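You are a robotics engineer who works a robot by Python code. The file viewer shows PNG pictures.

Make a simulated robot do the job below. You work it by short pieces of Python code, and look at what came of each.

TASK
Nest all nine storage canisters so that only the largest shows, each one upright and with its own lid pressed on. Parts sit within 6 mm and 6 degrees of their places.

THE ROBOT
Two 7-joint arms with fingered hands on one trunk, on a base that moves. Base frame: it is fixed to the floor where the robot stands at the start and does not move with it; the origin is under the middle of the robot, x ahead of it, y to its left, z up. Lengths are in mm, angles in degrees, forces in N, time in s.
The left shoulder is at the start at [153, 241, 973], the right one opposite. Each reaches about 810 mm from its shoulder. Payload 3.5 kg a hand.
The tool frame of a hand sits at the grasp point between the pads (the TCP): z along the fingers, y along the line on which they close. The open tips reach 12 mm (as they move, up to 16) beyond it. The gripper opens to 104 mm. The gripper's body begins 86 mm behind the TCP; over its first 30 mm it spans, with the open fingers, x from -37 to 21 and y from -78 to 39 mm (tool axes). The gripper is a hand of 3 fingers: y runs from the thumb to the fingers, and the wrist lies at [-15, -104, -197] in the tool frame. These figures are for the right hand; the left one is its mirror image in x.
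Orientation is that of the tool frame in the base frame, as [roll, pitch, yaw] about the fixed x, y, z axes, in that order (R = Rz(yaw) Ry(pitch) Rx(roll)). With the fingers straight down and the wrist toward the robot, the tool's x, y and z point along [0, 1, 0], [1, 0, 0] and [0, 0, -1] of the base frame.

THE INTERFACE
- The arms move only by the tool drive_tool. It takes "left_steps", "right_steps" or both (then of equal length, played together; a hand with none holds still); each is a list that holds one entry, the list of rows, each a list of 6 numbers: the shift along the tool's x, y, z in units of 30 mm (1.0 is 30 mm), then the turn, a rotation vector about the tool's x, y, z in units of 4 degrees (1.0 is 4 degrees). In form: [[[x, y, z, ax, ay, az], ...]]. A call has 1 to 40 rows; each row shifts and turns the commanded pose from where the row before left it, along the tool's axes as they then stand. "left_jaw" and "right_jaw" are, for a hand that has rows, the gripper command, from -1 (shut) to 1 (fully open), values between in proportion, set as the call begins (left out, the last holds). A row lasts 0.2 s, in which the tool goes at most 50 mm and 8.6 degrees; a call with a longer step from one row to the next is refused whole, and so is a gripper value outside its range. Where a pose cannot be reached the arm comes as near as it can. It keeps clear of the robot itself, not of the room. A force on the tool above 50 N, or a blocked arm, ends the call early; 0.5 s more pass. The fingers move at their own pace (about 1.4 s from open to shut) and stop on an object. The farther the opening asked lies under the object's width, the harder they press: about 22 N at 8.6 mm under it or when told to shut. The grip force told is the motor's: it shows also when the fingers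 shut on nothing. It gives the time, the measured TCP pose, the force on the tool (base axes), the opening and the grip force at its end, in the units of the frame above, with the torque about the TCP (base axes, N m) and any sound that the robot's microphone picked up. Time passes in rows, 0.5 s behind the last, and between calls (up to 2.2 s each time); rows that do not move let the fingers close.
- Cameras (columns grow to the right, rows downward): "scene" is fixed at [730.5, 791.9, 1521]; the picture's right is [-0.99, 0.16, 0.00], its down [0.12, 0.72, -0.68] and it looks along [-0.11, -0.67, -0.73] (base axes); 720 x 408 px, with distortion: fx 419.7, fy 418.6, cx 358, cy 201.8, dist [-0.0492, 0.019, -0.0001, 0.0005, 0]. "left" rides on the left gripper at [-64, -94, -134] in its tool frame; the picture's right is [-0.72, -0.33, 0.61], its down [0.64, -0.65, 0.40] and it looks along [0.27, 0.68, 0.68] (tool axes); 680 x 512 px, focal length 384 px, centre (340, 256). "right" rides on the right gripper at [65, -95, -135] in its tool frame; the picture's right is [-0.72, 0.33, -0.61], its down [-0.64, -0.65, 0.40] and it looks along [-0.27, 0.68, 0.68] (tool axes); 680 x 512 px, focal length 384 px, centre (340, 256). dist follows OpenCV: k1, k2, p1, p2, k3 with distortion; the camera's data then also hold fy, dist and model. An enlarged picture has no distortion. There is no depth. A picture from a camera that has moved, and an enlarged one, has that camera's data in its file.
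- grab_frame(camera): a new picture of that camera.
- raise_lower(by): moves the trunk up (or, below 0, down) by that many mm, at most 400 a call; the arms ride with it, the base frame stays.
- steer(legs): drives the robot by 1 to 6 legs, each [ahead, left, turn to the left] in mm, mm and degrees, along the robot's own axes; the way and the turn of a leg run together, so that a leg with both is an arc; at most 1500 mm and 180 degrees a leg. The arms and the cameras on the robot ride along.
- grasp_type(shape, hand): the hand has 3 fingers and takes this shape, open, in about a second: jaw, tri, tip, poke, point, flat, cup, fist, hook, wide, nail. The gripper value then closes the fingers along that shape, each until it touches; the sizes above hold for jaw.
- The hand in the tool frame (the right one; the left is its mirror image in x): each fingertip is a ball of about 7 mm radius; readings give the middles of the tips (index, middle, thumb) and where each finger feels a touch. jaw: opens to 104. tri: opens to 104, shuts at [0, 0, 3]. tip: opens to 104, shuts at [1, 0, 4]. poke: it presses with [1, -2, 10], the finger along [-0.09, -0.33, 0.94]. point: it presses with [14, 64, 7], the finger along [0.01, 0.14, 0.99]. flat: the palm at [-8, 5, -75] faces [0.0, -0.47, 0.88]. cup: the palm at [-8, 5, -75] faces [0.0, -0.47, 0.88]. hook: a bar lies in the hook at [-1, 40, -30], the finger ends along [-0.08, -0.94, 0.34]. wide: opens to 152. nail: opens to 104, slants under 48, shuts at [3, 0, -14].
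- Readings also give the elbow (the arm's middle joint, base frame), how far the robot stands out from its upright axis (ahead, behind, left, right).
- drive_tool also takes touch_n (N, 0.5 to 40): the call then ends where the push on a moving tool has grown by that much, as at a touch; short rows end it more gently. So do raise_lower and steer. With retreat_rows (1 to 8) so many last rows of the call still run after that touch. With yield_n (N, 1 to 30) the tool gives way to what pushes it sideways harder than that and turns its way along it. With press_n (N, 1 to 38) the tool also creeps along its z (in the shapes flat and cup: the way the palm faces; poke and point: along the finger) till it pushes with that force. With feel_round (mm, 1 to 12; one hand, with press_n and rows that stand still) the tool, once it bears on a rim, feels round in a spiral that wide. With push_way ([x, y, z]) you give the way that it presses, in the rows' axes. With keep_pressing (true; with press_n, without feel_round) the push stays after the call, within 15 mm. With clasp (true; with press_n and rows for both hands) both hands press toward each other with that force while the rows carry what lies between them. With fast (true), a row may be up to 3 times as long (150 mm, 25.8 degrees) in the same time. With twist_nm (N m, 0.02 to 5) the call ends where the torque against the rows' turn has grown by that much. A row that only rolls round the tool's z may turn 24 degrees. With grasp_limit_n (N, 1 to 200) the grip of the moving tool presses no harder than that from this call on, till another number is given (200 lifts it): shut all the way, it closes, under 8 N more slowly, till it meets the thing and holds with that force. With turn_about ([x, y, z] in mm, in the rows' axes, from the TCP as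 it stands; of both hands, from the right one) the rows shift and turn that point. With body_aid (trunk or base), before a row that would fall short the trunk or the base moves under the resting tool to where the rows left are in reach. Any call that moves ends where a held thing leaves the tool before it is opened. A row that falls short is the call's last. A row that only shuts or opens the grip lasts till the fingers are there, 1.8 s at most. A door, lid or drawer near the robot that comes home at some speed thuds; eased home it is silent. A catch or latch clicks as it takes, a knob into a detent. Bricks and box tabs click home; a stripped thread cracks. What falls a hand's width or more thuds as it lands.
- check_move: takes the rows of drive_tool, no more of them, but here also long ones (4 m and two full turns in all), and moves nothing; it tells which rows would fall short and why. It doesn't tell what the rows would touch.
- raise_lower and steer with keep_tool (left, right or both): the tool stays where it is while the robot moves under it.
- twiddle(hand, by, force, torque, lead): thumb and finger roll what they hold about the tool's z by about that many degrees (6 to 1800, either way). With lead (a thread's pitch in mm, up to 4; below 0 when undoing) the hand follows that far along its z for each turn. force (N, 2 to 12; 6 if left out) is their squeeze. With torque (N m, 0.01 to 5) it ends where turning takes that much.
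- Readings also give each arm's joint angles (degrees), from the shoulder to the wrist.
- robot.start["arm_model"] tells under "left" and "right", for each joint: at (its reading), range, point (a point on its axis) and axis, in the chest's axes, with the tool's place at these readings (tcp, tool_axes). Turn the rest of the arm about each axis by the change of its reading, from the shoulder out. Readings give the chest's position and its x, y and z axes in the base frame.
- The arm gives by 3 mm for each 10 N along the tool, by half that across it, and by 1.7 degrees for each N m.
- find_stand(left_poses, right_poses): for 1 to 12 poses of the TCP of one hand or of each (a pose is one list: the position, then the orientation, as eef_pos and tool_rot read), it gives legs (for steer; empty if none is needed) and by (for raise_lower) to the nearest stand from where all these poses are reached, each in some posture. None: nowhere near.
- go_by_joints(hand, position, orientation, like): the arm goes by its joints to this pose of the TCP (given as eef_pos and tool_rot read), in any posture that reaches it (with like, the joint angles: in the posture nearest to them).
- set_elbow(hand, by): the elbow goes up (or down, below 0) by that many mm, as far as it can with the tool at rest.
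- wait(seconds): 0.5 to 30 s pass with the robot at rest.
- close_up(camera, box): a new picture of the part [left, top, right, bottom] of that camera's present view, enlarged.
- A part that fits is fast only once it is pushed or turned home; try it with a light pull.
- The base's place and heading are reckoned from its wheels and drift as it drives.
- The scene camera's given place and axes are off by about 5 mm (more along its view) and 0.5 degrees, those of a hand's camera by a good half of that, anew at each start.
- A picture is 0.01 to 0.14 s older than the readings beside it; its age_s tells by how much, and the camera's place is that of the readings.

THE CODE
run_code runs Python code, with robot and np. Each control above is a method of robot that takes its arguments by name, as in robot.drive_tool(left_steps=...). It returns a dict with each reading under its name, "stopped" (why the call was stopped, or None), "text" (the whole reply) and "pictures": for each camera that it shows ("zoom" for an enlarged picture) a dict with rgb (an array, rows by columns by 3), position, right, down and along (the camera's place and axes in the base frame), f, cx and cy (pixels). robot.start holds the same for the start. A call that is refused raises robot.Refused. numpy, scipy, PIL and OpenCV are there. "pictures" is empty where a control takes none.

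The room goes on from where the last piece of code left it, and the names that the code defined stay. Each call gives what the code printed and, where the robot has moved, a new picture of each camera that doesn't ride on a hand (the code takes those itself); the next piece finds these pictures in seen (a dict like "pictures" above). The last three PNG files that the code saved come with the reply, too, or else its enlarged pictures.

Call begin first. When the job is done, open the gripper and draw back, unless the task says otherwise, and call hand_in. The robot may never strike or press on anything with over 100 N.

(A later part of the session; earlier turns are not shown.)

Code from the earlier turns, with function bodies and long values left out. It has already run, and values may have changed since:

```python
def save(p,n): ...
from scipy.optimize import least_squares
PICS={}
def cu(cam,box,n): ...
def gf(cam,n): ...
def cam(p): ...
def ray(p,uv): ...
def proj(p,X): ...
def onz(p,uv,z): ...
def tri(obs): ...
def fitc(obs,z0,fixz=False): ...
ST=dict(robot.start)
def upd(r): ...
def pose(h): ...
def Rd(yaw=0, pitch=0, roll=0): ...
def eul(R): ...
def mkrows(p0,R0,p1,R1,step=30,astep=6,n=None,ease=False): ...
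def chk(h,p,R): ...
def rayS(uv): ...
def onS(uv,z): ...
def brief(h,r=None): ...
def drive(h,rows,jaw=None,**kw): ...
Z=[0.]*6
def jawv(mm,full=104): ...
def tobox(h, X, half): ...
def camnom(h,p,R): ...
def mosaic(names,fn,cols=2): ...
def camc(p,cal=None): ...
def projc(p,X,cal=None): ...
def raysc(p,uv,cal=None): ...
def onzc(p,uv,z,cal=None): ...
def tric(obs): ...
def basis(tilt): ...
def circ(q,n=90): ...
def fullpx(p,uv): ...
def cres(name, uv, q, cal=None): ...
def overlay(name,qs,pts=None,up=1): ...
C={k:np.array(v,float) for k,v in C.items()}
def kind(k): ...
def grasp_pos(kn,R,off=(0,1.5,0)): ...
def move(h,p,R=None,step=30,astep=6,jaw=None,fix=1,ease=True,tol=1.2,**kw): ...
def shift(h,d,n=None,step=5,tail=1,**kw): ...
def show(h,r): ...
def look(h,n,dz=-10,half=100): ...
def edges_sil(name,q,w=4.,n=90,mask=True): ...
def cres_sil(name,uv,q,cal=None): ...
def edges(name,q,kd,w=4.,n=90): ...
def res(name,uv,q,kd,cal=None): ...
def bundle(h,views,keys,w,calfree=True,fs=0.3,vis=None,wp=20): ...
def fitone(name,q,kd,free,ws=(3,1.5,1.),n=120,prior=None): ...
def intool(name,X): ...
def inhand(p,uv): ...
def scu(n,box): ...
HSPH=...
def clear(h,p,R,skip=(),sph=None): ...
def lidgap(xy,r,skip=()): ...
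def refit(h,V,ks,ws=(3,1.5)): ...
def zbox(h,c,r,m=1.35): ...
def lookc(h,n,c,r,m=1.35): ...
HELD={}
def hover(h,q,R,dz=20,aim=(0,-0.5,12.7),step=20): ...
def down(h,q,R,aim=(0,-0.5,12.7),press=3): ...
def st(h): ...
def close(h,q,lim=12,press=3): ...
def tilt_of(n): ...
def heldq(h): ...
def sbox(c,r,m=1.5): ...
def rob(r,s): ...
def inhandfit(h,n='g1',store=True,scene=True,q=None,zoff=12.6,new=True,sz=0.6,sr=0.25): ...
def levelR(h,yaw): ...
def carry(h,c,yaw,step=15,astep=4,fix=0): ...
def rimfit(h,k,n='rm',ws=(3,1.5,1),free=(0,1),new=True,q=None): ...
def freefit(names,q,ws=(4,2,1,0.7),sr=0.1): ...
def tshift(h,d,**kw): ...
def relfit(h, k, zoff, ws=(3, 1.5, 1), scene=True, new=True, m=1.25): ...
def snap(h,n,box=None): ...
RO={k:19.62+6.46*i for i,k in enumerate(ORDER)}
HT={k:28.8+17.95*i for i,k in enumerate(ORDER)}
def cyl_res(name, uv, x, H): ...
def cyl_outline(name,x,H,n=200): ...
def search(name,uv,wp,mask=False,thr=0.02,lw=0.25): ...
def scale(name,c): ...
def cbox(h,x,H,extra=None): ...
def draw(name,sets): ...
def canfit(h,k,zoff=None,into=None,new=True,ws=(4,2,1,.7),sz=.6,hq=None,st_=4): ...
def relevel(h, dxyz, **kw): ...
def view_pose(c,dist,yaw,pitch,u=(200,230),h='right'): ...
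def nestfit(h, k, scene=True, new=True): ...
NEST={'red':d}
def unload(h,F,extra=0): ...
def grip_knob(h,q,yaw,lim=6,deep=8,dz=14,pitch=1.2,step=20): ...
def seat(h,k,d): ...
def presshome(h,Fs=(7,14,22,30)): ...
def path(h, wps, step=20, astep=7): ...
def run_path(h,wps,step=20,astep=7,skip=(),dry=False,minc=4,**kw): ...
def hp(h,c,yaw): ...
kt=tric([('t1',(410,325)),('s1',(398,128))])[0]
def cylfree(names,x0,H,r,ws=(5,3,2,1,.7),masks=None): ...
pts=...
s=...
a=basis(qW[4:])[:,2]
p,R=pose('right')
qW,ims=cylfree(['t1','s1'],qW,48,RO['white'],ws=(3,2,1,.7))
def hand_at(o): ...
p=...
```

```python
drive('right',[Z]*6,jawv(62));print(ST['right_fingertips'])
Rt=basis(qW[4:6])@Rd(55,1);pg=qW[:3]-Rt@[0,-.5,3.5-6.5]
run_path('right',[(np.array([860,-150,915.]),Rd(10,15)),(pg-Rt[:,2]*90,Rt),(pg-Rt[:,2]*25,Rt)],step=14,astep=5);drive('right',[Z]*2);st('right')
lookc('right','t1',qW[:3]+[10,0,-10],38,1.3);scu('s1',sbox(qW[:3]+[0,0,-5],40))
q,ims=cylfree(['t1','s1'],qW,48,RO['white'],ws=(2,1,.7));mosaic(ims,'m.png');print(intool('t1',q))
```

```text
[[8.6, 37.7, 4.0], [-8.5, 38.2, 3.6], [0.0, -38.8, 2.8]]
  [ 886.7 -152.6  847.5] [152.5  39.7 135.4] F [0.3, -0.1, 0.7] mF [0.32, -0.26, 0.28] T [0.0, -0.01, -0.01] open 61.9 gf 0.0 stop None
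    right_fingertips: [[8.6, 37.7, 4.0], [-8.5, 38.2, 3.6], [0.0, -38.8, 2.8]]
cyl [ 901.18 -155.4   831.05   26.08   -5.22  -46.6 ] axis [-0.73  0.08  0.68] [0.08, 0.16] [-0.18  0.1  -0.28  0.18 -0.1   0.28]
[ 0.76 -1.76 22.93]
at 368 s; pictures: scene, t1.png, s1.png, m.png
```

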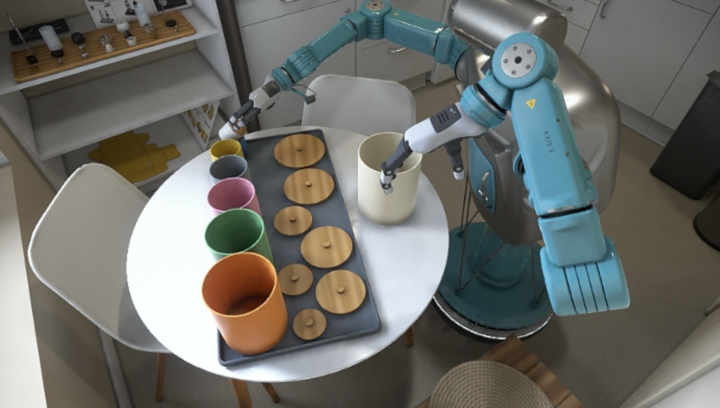

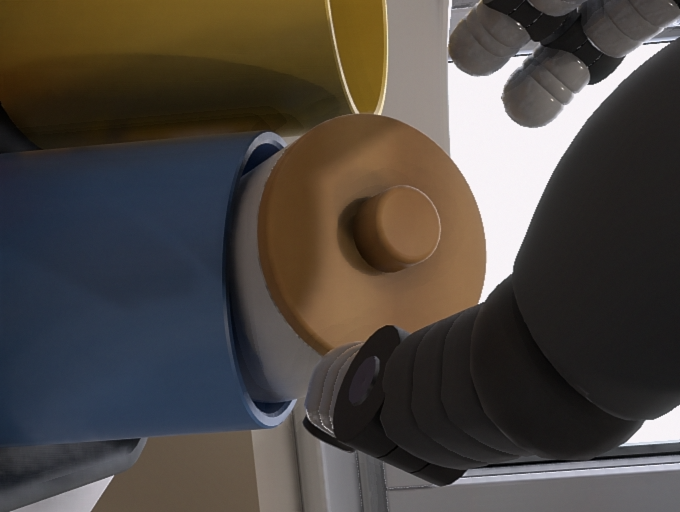

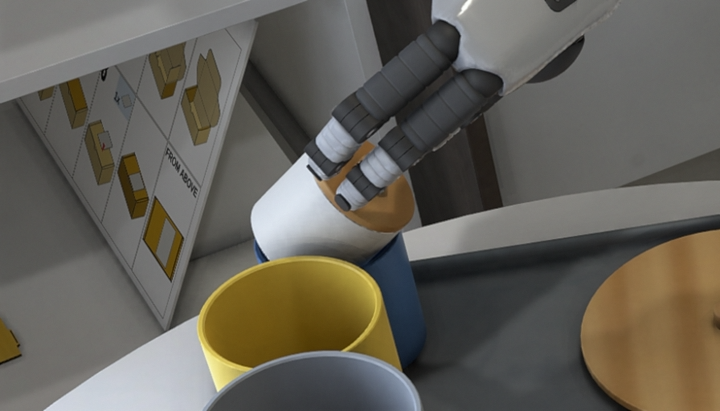

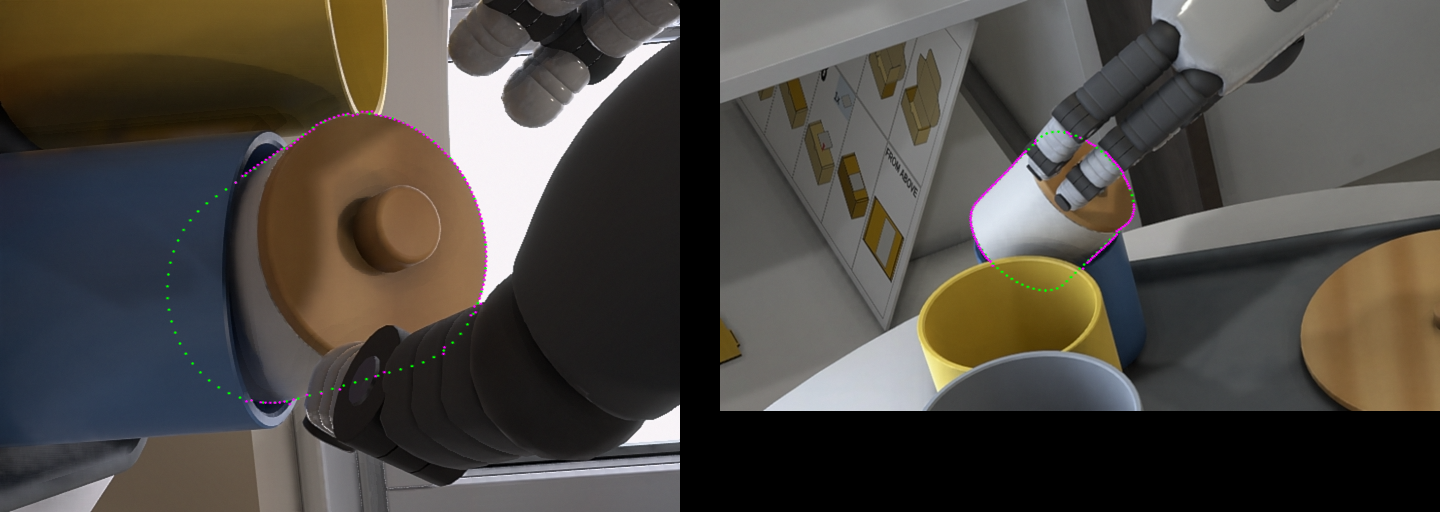

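```python
r=tshift('right',[0.5,-0.8,25.8],step=3,touch_n=2);st('right')
if not r['stopped']:
    r=drive('right',[Z]*10,-1,grasp_limit_n=8);st('right')
lookc('right','t1',qW[:3]+[10,0,-10],38,1.3);scu('s1',sbox(qW[:3]+[0,0,-5],40))
q,ims=cylfree(['t1','s1'],q,48,RO['white'],ws=(2,1,.7));mosaic(ims,'m.png');print(intool('t1',q))
```

```text
[ 904.8 -154.   829.8] [152.5  39.7 135.4] F [0.5, -0.6, 0.1] mF [0.32, -0.26, 0.28] T [0.03, -0.02, -0.03] open 61.9 gf 0.1 stop None
    right_fingertips: [[8.6, 37.7, 4.0], [-8.5, 38.2, 3.6], [0.0, -38.8, 2.8]]
  [ 904.7 -154.1  829.9] [152.4  39.6 135.3] F [-0.4, -0.1, -0.1] mF [-0.12, 0.04, 0.14] T [-0.03, 0.01, -0.03] open 44.8 gf 7.2 stop None
    right_fingertips: [[7.7, 29.6, 3.9], [-9.6, 28.7, 4.2], [0.3, -32.9, 3.1]] | right_touch: [[7.2, 23.6, 3.6], [-8.4, 24.3, 4.3], [0.2, -28.5, 2.0]]
cyl [ 901.32 -154.33  831.8    26.08   -5.42  -45.27] axis [-0.71  0.08  0.7 ] [0.06, 0.17] [-0.04  0.12 -0.25  0.04 -0.12  0.25]
[ 0.78 -1.54 -3.64]
at 374 s; pictures: scene, t1.png, s1.png, m.png
```

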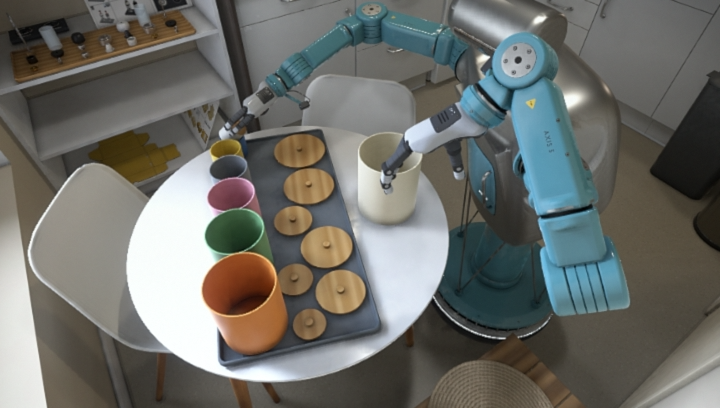

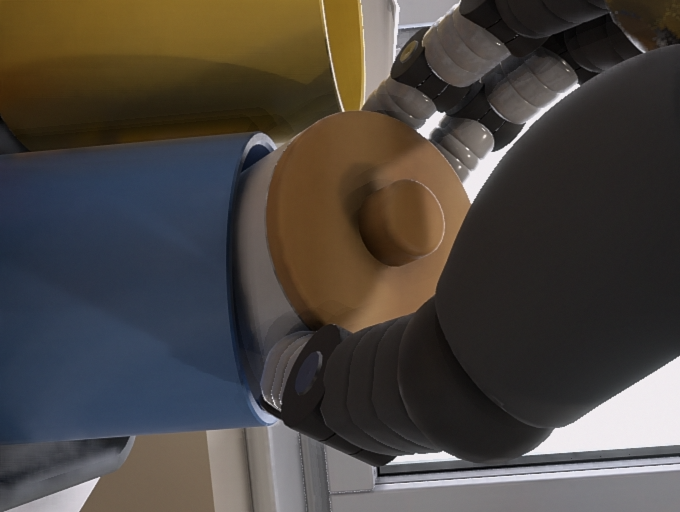

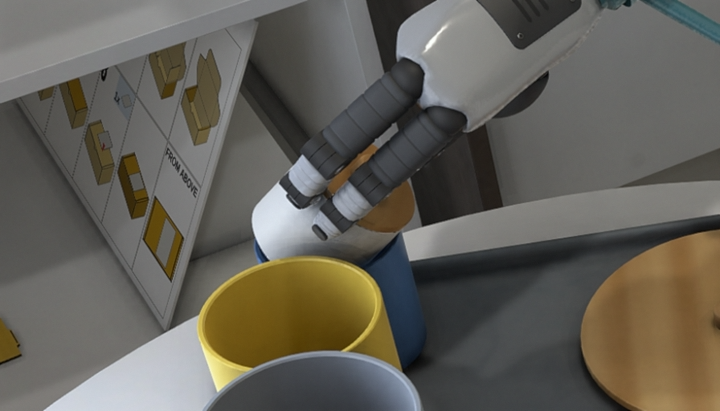

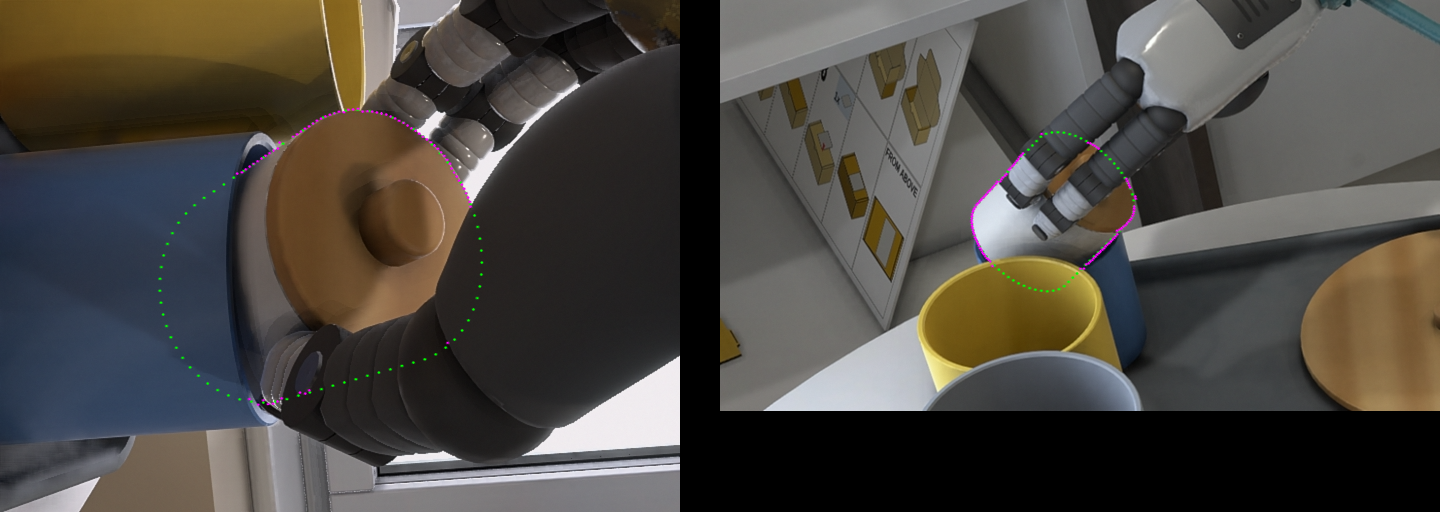

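```python
p,R=pose('right');HELD['right']=dict(off=intool('t1',q),n=R.T@basis(q[4:6])[:,2],r=RO['white'])
g=R.T@[0,0,-1.];REDDIR=g[:2]/np.linalg.norm(g[:2]);print('red slid toward tool',REDDIR)
r=shift('right',[-3,0,14],step=2,tail=0);st('right')
r=shift('right',[0,0,24],step=5,tail=0);st('right')
scu('s1',sbox(qW[:3]+[0,0,10],40))
zb=C['blue'][2]+15+HT['white']+2
run_path('right',[hp('right',[*C['blue'][:2],zb+6],25),hp('right',[*C['blue'][:2],zb],-5)],step=10,astep=4);drive('right',[Z]*2);st('right')
d,ims=canfit('right','white',into='blue',sz=1);mosaic(ims,'m.png')
```

```text
red slid toward tool [ 0.87 -0.49]
  [ 901.6 -154.   843.3] [152.6  39.3 135.4] F [-0.5, -0.3, 0.2] mF [-0.12, 0.04, 0.14] T [-0.02, 0.04, -0.02] open 44.4 gf 7.4 stop None
    right_fingertips: [[7.7, 29.6, 3.9], [-9.6, 28.7, 4.2], [0.3, -32.9, 3.1]] | right_touch: [[7.1, 24.9, 4.6], [-8.2, 23.6, 3.6], [-0.7, -27.6, 4.3]]
  [ 901.8 -154.2  868.4] [152.6  39.3 135.4] F [0.2, -0.4, -0.8] mF [-0.12, 0.04, 0.14] T [-0.01, 0.0, -0.02] open 44.4 gf 8.3 stop None
    right_fingertips: [[7.7, 29.6, 3.9], [-9.6, 28.7, 4.2], [0.3, -32.9, 3.1]] | right_touch: [[6.7, 23.9, 3.4], [-8.3, 23.3, 4.7], [0.1, -28.1, 3.2]]
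  [ 918.4 -158.8  861.5] [178.3   0.8  85.1] F [-0.3, -1.1, -1.0] mF [-0.08, -0.04, -0.17] T [-0.02, 0.0, 0.01] open 44.6 gf 8.1 stop None
    right_fingertips: [[7.7, 29.6, 3.9], [-9.6, 28.7, 4.2], [0.3, -32.9, 3.1]] | right_touch: [[6.9, 23.9, 3.6], [-7.8, 24.6, 3.4], [0.0, -28.4, 3.4]]
can [ 917.17 -158.34  865.41   26.08   -1.18   -0.49] H 0.8 off [ 0.86 -1.65 -3.81] bot [ 917.58 -159.35  816.67] [(94, 45, 0.06), (196, 29, 0.1)] sc [-0.34  0.19 -0.23]
  bottom-rim [-3.53 -1.94 13.42] top-rim [-3.95 -0.93] rim vs map [2.85 0.38 0.26]
at 383 s; pictures: scene, ca.png, cs.png, m.png
```

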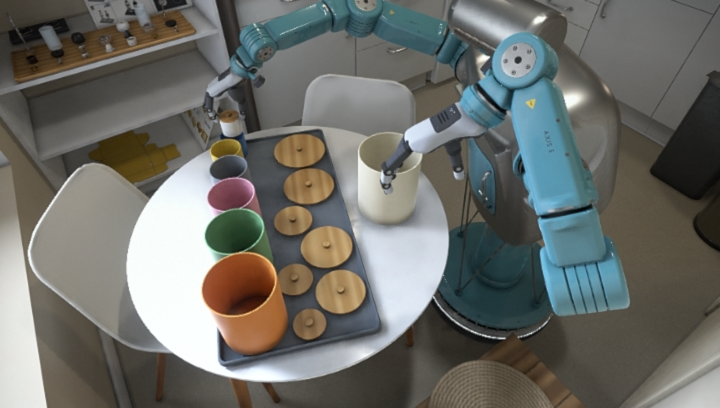

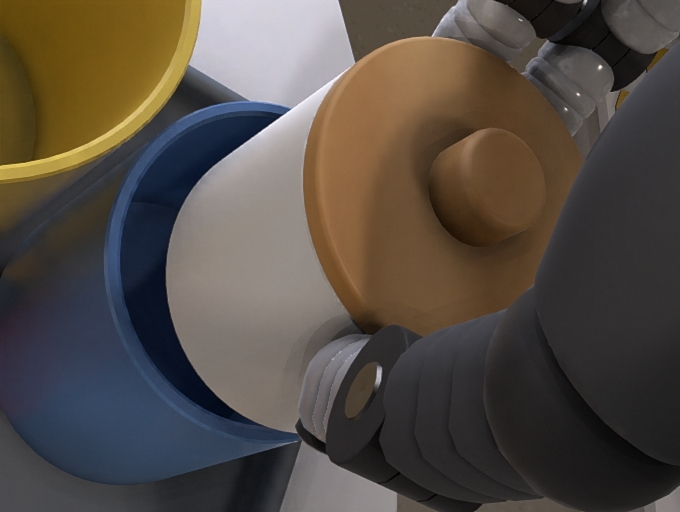

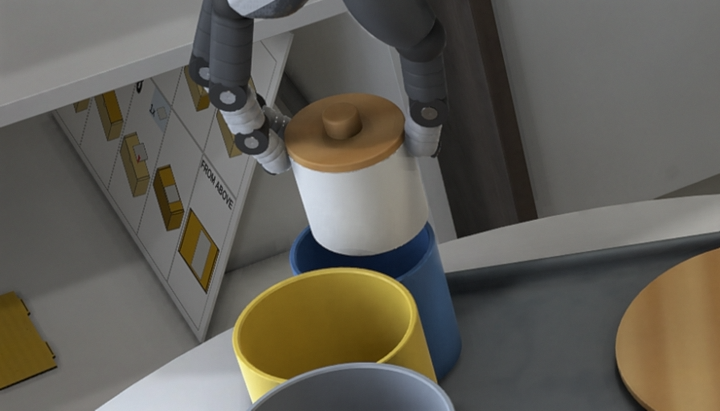

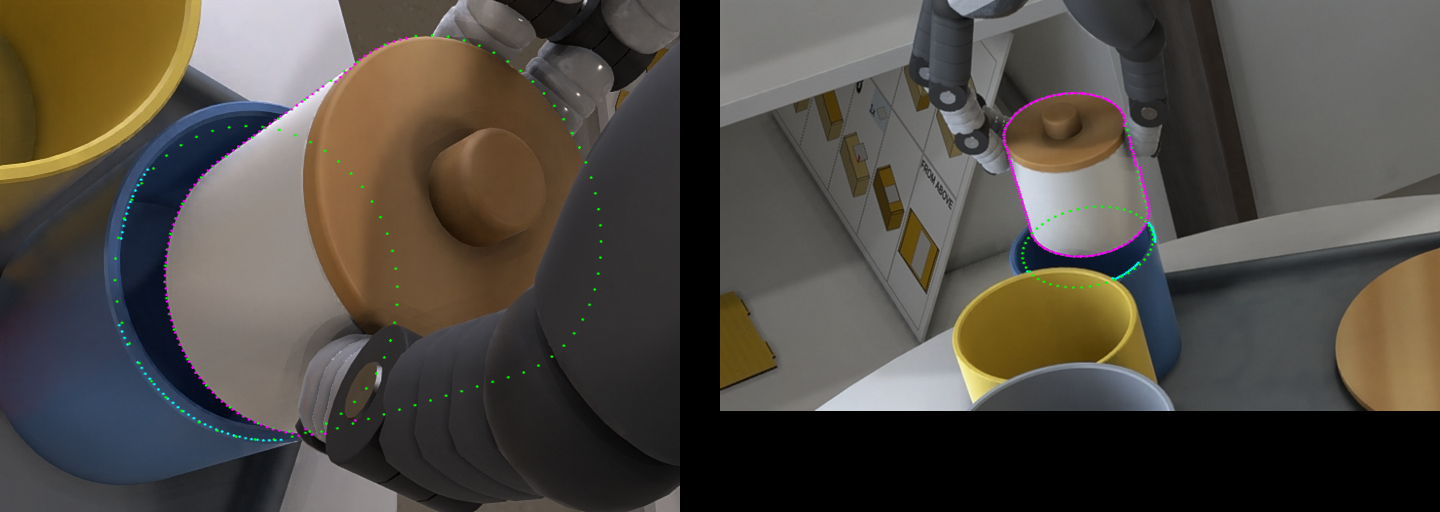

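```python
C['blue'][:2]=[924,-157.5]
d,ims=canfit('right','white',into='blue',sz=1,new=False);mosaic(ims,'m.png')
```

```text
can [ 917.03 -158.28  865.74   26.08   -1.14   -0.47] H 0.8 off [ 0.9  -1.79 -4.15] bot [ 917.42 -159.25  817.  ] [(94, 73, 0.04), (196, 43, 0.09)] sc [-0.25  0.38 -0.41]
  bottom-rim [-6.19 -2.14 14.02] top-rim [-6.59 -1.17] rim vs map [-0.38  0.39 -0.  ]
at 383 s; pictures: m.png
```

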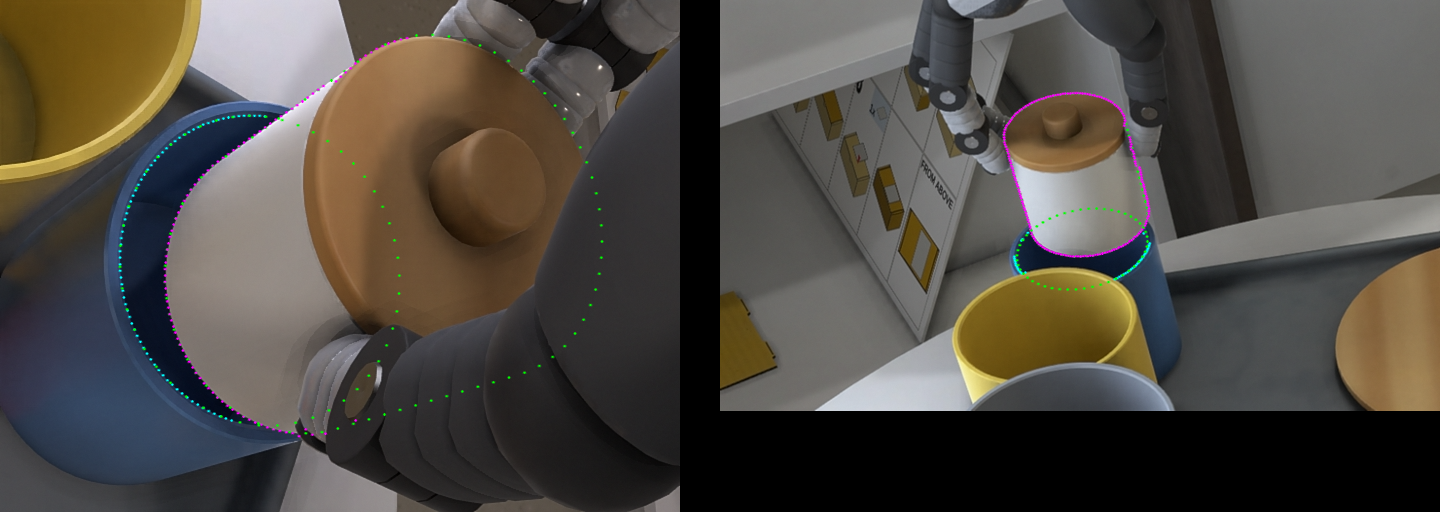

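```python
C['blue'][:2]=[923.6,-157.1]
relevel('right',[7.0,0.5,-6],tail=2);st('right')
d,ims=canfit('right','white',into='blue',sz=.5);mosaic(ims,'m.png')
```

```text
[ 924.9 -159.   857.1] [178.7  -0.2  85. ] F [0.4, 0.2, -0.2] mF [-0.19, -0.03, -0.2] T [0.01, -0.02, -0.02] open 44.6 gf 8.5 stop None
    right_fingertips: [[7.7, 29.6, 3.9], [-9.6, 28.7, 4.2], [0.3, -32.9, 3.1]] | right_touch: [[6.9, 23.5, 4.0], [-7.8, 24.7, 4.3], [0.3, -28.6, 2.4]]
can [ 924.12 -157.33  860.54   26.08   -0.07   -0.02] H 0.7 off [ 0.87 -1.73 -4.14] bot [ 924.14 -157.39  811.79] [(93, 78, 0.04), (193, 44, 0.12)] sc [-0.35  0.39 -0.56]
  bottom-rim [ 0.32 -0.81  8.6 ] top-rim [ 0.31 -0.76] rim vs map [0.22 0.52 0.21]
at 384 s; pictures: scene, ca.png, cs.png, m.png
```

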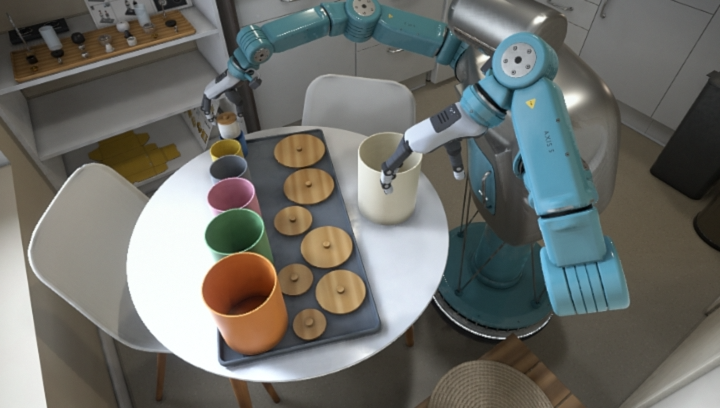

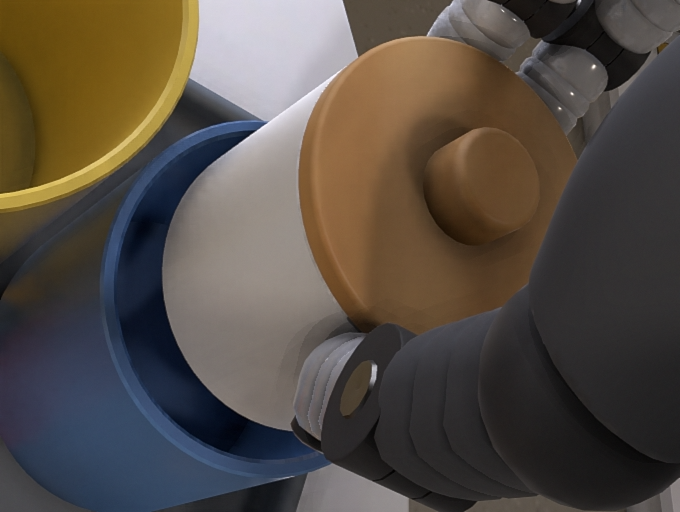

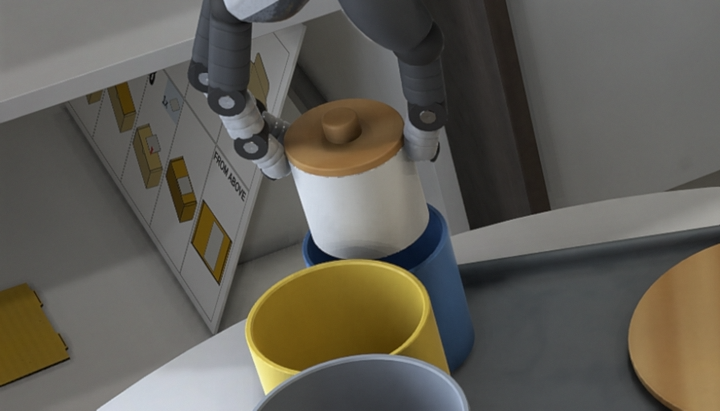

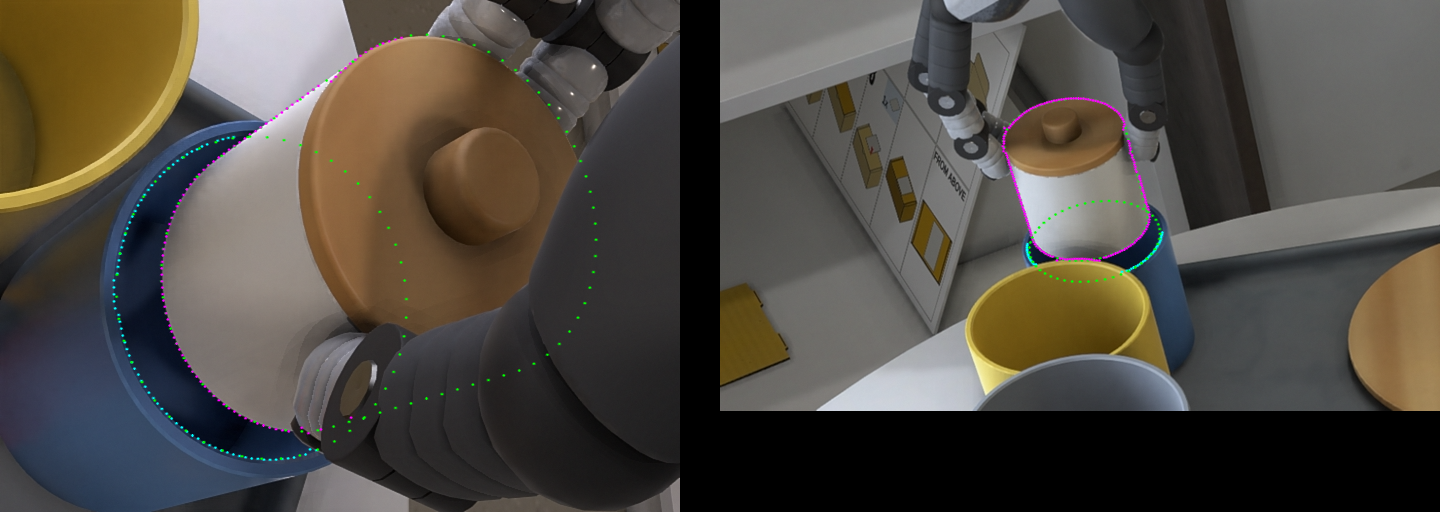

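```python
r=shift('right',[0,0,-46],step=3,touch_n=2,tail=0);st('right');print(heldq('right'))
lookc('right','t1',C['blue'],36,1.4);scu('s1',sbox(C['blue'],30))
```

```text
[ 924.9 -158.3  814.5] [178.7  -0.2  85. ] F [0.4, -0.3, 1.0] mF [-0.19, -0.03, -0.2] T [-0.02, 0.0, 0.01] open 44.6 gf 7.7 stop stopped in row 16 (right hand): the force on the tool changed by as much as was asked; the commanded pose now lies on the row's line, as far along as the tool got
    right_fingertips: [[7.7, 29.6, 3.9], [-9.6, 28.7, 4.2], [0.3, -32.9, 3.1]] | right_touch: [[7.2, 23.8, 3.2], [-7.9, 23.9, 4.6], [-0.2, -26.9, 3.8]] | stopped in row 16 (right hand): the force on the tool changed by as much as was asked; the commanded pose now lies on the row's line, as far along as the tool got
[ 923.16 -157.29  818.6    26.08   -0.11   -0.01]
at 387 s; pictures: scene, t1.png, s1.png
```

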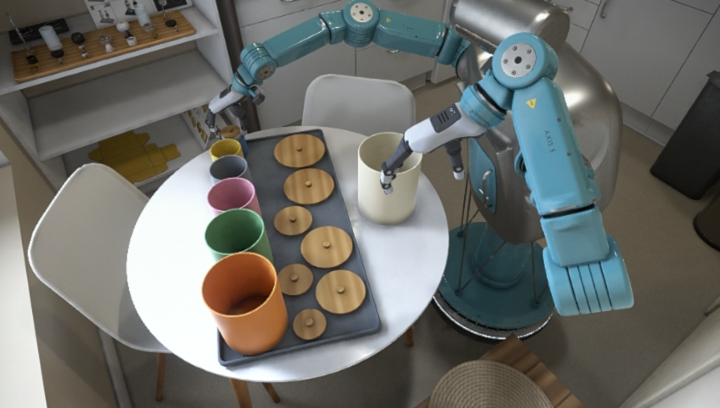

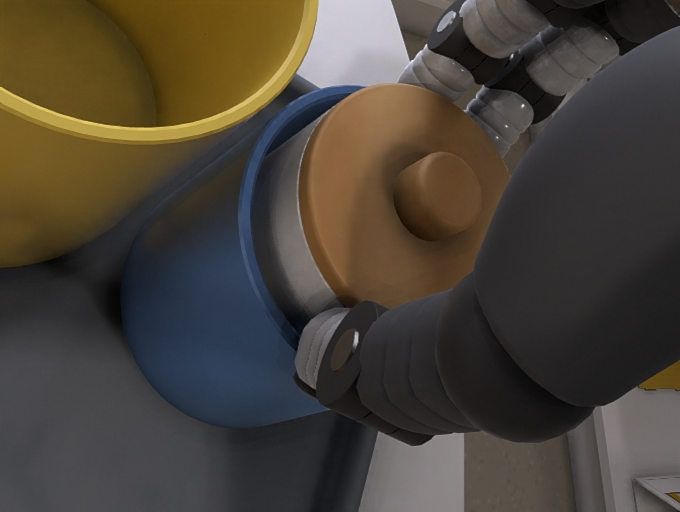

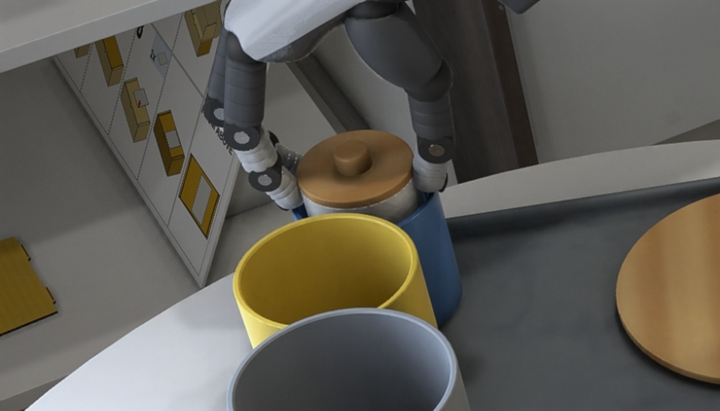

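```python
shift('right',[0,0,1.5],n=1,tail=0)
r=drive('right',[Z]*5,-1,grasp_limit_n=2);st('right')
r=drive('right',[Z]*6,jawv(59));st('right');HELD.pop('right',None)
r=shift('right',[0,0,30],step=8,tail=0);st('right')
if r['stopped']:r=shift('right',[0,0,30],step=8,tail=0)
p,R,dw=view_pose(C['blue'],260,-10,-12,u=(200,260));print(p,dw,clear('right',p,R),chk('right',p,R)['text'][:60])
run_path('right',[(pose('right')[0]+[-5,0,30],pose('right')[1]),(p,R)]);drive('right',[Z]*2)
d,ims=nestfit('right','blue');mosaic(ims,'m.png');NEST['white']=d
```

```text
[ 924.9 -157.2  815.3] [178.7  -0.2  85. ] F [-0.2, 0.1, -0.6] mF [0.03, -0.17, -0.57] T [0.0, -0.01, 0.03] open 46.2 gf 2.2 stop None
    right_fingertips: [[7.7, 29.6, 3.9], [-9.2, 29.4, 4.6], [0.0, -34.5, 2.3]] | right_touch: [[6.7, 24.4, 4.3], [-6.8, 23.1, 4.7], [0.4, -27.7, 3.1]]
  [ 924.8 -157.1  815.5] [178.7  -0.2  85.1] F [-0.1, 0.3, 1.1] mF [-0.12, -0.09, -0.2] T [-0.03, 0.0, 0.0] open 59.7 gf 0.3 stop None
    right_fingertips: [[8.9, 37.6, 3.9], [-8.6, 37.1, 3.4], [-0.2, -37.2, 2.8]]
  [ 926.1 -157.6  845.3] [178.7  -0.2  85.1] F [0.7, -0.2, -0.4] mF [-0.12, -0.09, -0.2] T [-0.01, 0.0, -0.02] open 59.7 gf 0.0 stop None
    right_fingertips: [[8.9, 37.6, 3.9], [-8.6, 37.1, 3.4], [-0.2, -37.2, 2.8]]
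[ 890.58 -214.3   896.53] [ 0.33 -0.07 -0.94] {} every row is in reach
right fingertips at the last pose, as 
inner-outer [  1.01   0.05 -13.56] rim [ 924.09 -158.23  804.09] vs map [ 0.49 -1.13  1.1 ] [(135, 159), (73, 122)] sc [-1.28  0.11 -0.46]
at 395 s; pictures: scene, na.png, ns.png, m.png
```

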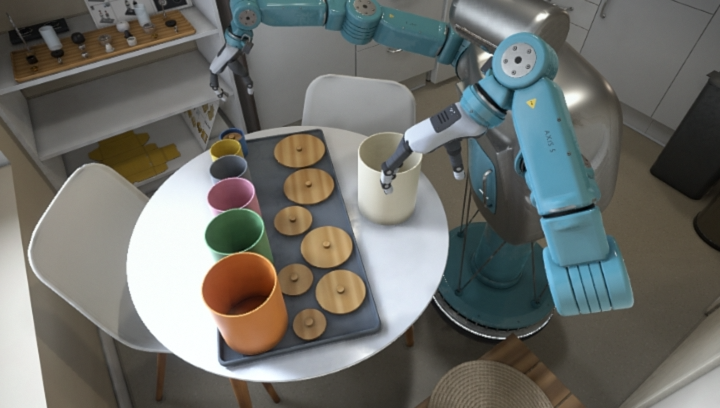

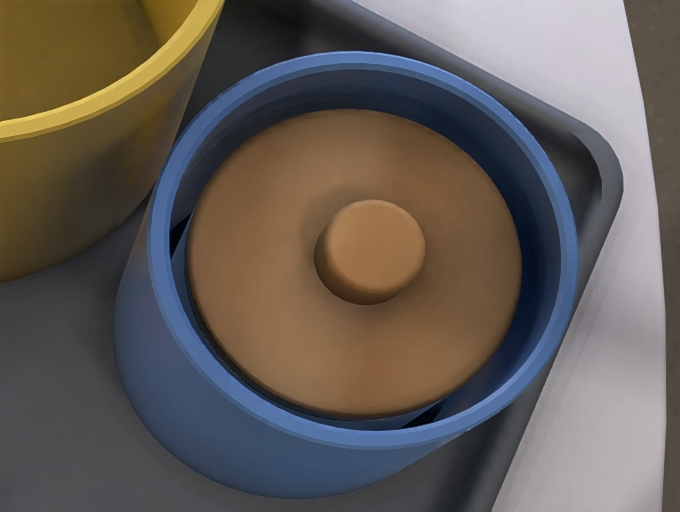

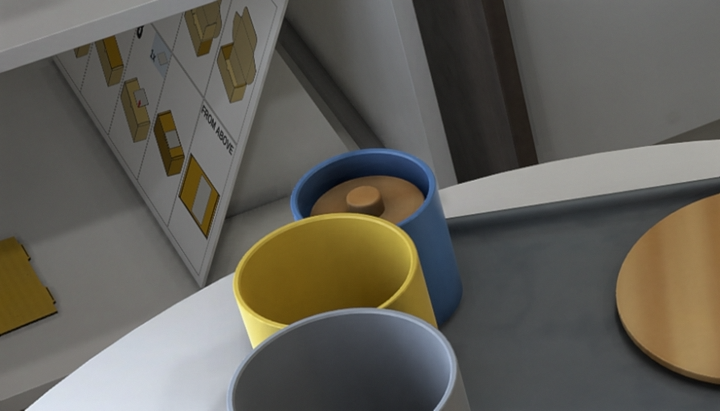

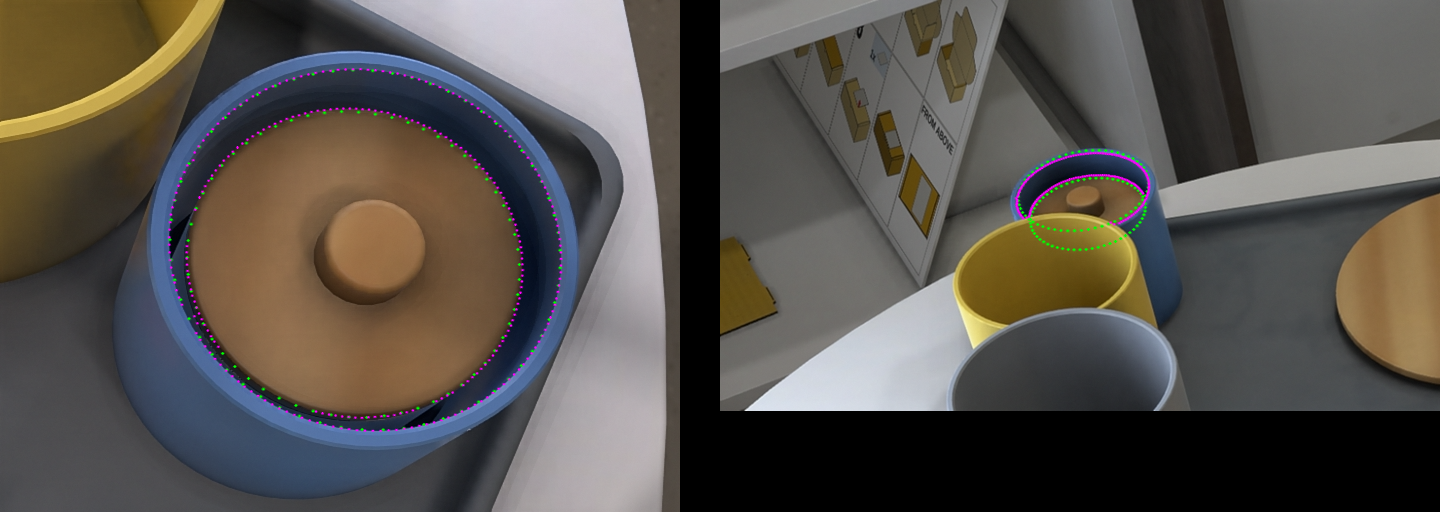

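```python
RPARK=(np.array([640,-260,960.]),Rd(0,0))
run_path('right',[RPARK],step=30)
upd(robot.grasp_type(shape='tri',hand='left'));drive('left',[Z]*8,jawv(26))
LV=[]
for i,(p,y,pi,ro) in enumerate([((620,330,1000),0,0,0),((680,400,960),-25,0,0),((700,230,980),25,0,0),((730,200,960),-35,-10,0),((760,330,980),0,-20,0),((720,300,960),-60,0,0),((720,340,960),45,-10,0),((720,330,950),-10,-5,20),((740,260,970),-10,-5,-20),((700,330,850),-10,0,0)]):
    try:
        run_path('left',[(np.array(p,float),Rd(y,pi,ro))],step=30,minc=15);drive('left',[Z]*2);snap('left',f'La{i}');LV.append(f'La{i}')
    except RuntimeError as e:print(i,e)
ksL=['LC','LD','LE','LF','LG','LB','pink','green','orange','grey']
mosaic([overlay(v,[C[k] for k in ksL]) for v in LV[:4]],'m.png');mosaic([overlay(v,[C[k] for k in ksL]) for v in LV[4:10]],'m2.png')
```

```text
at 434 s; pictures: scene, La9.png, m.png, m2.png
```

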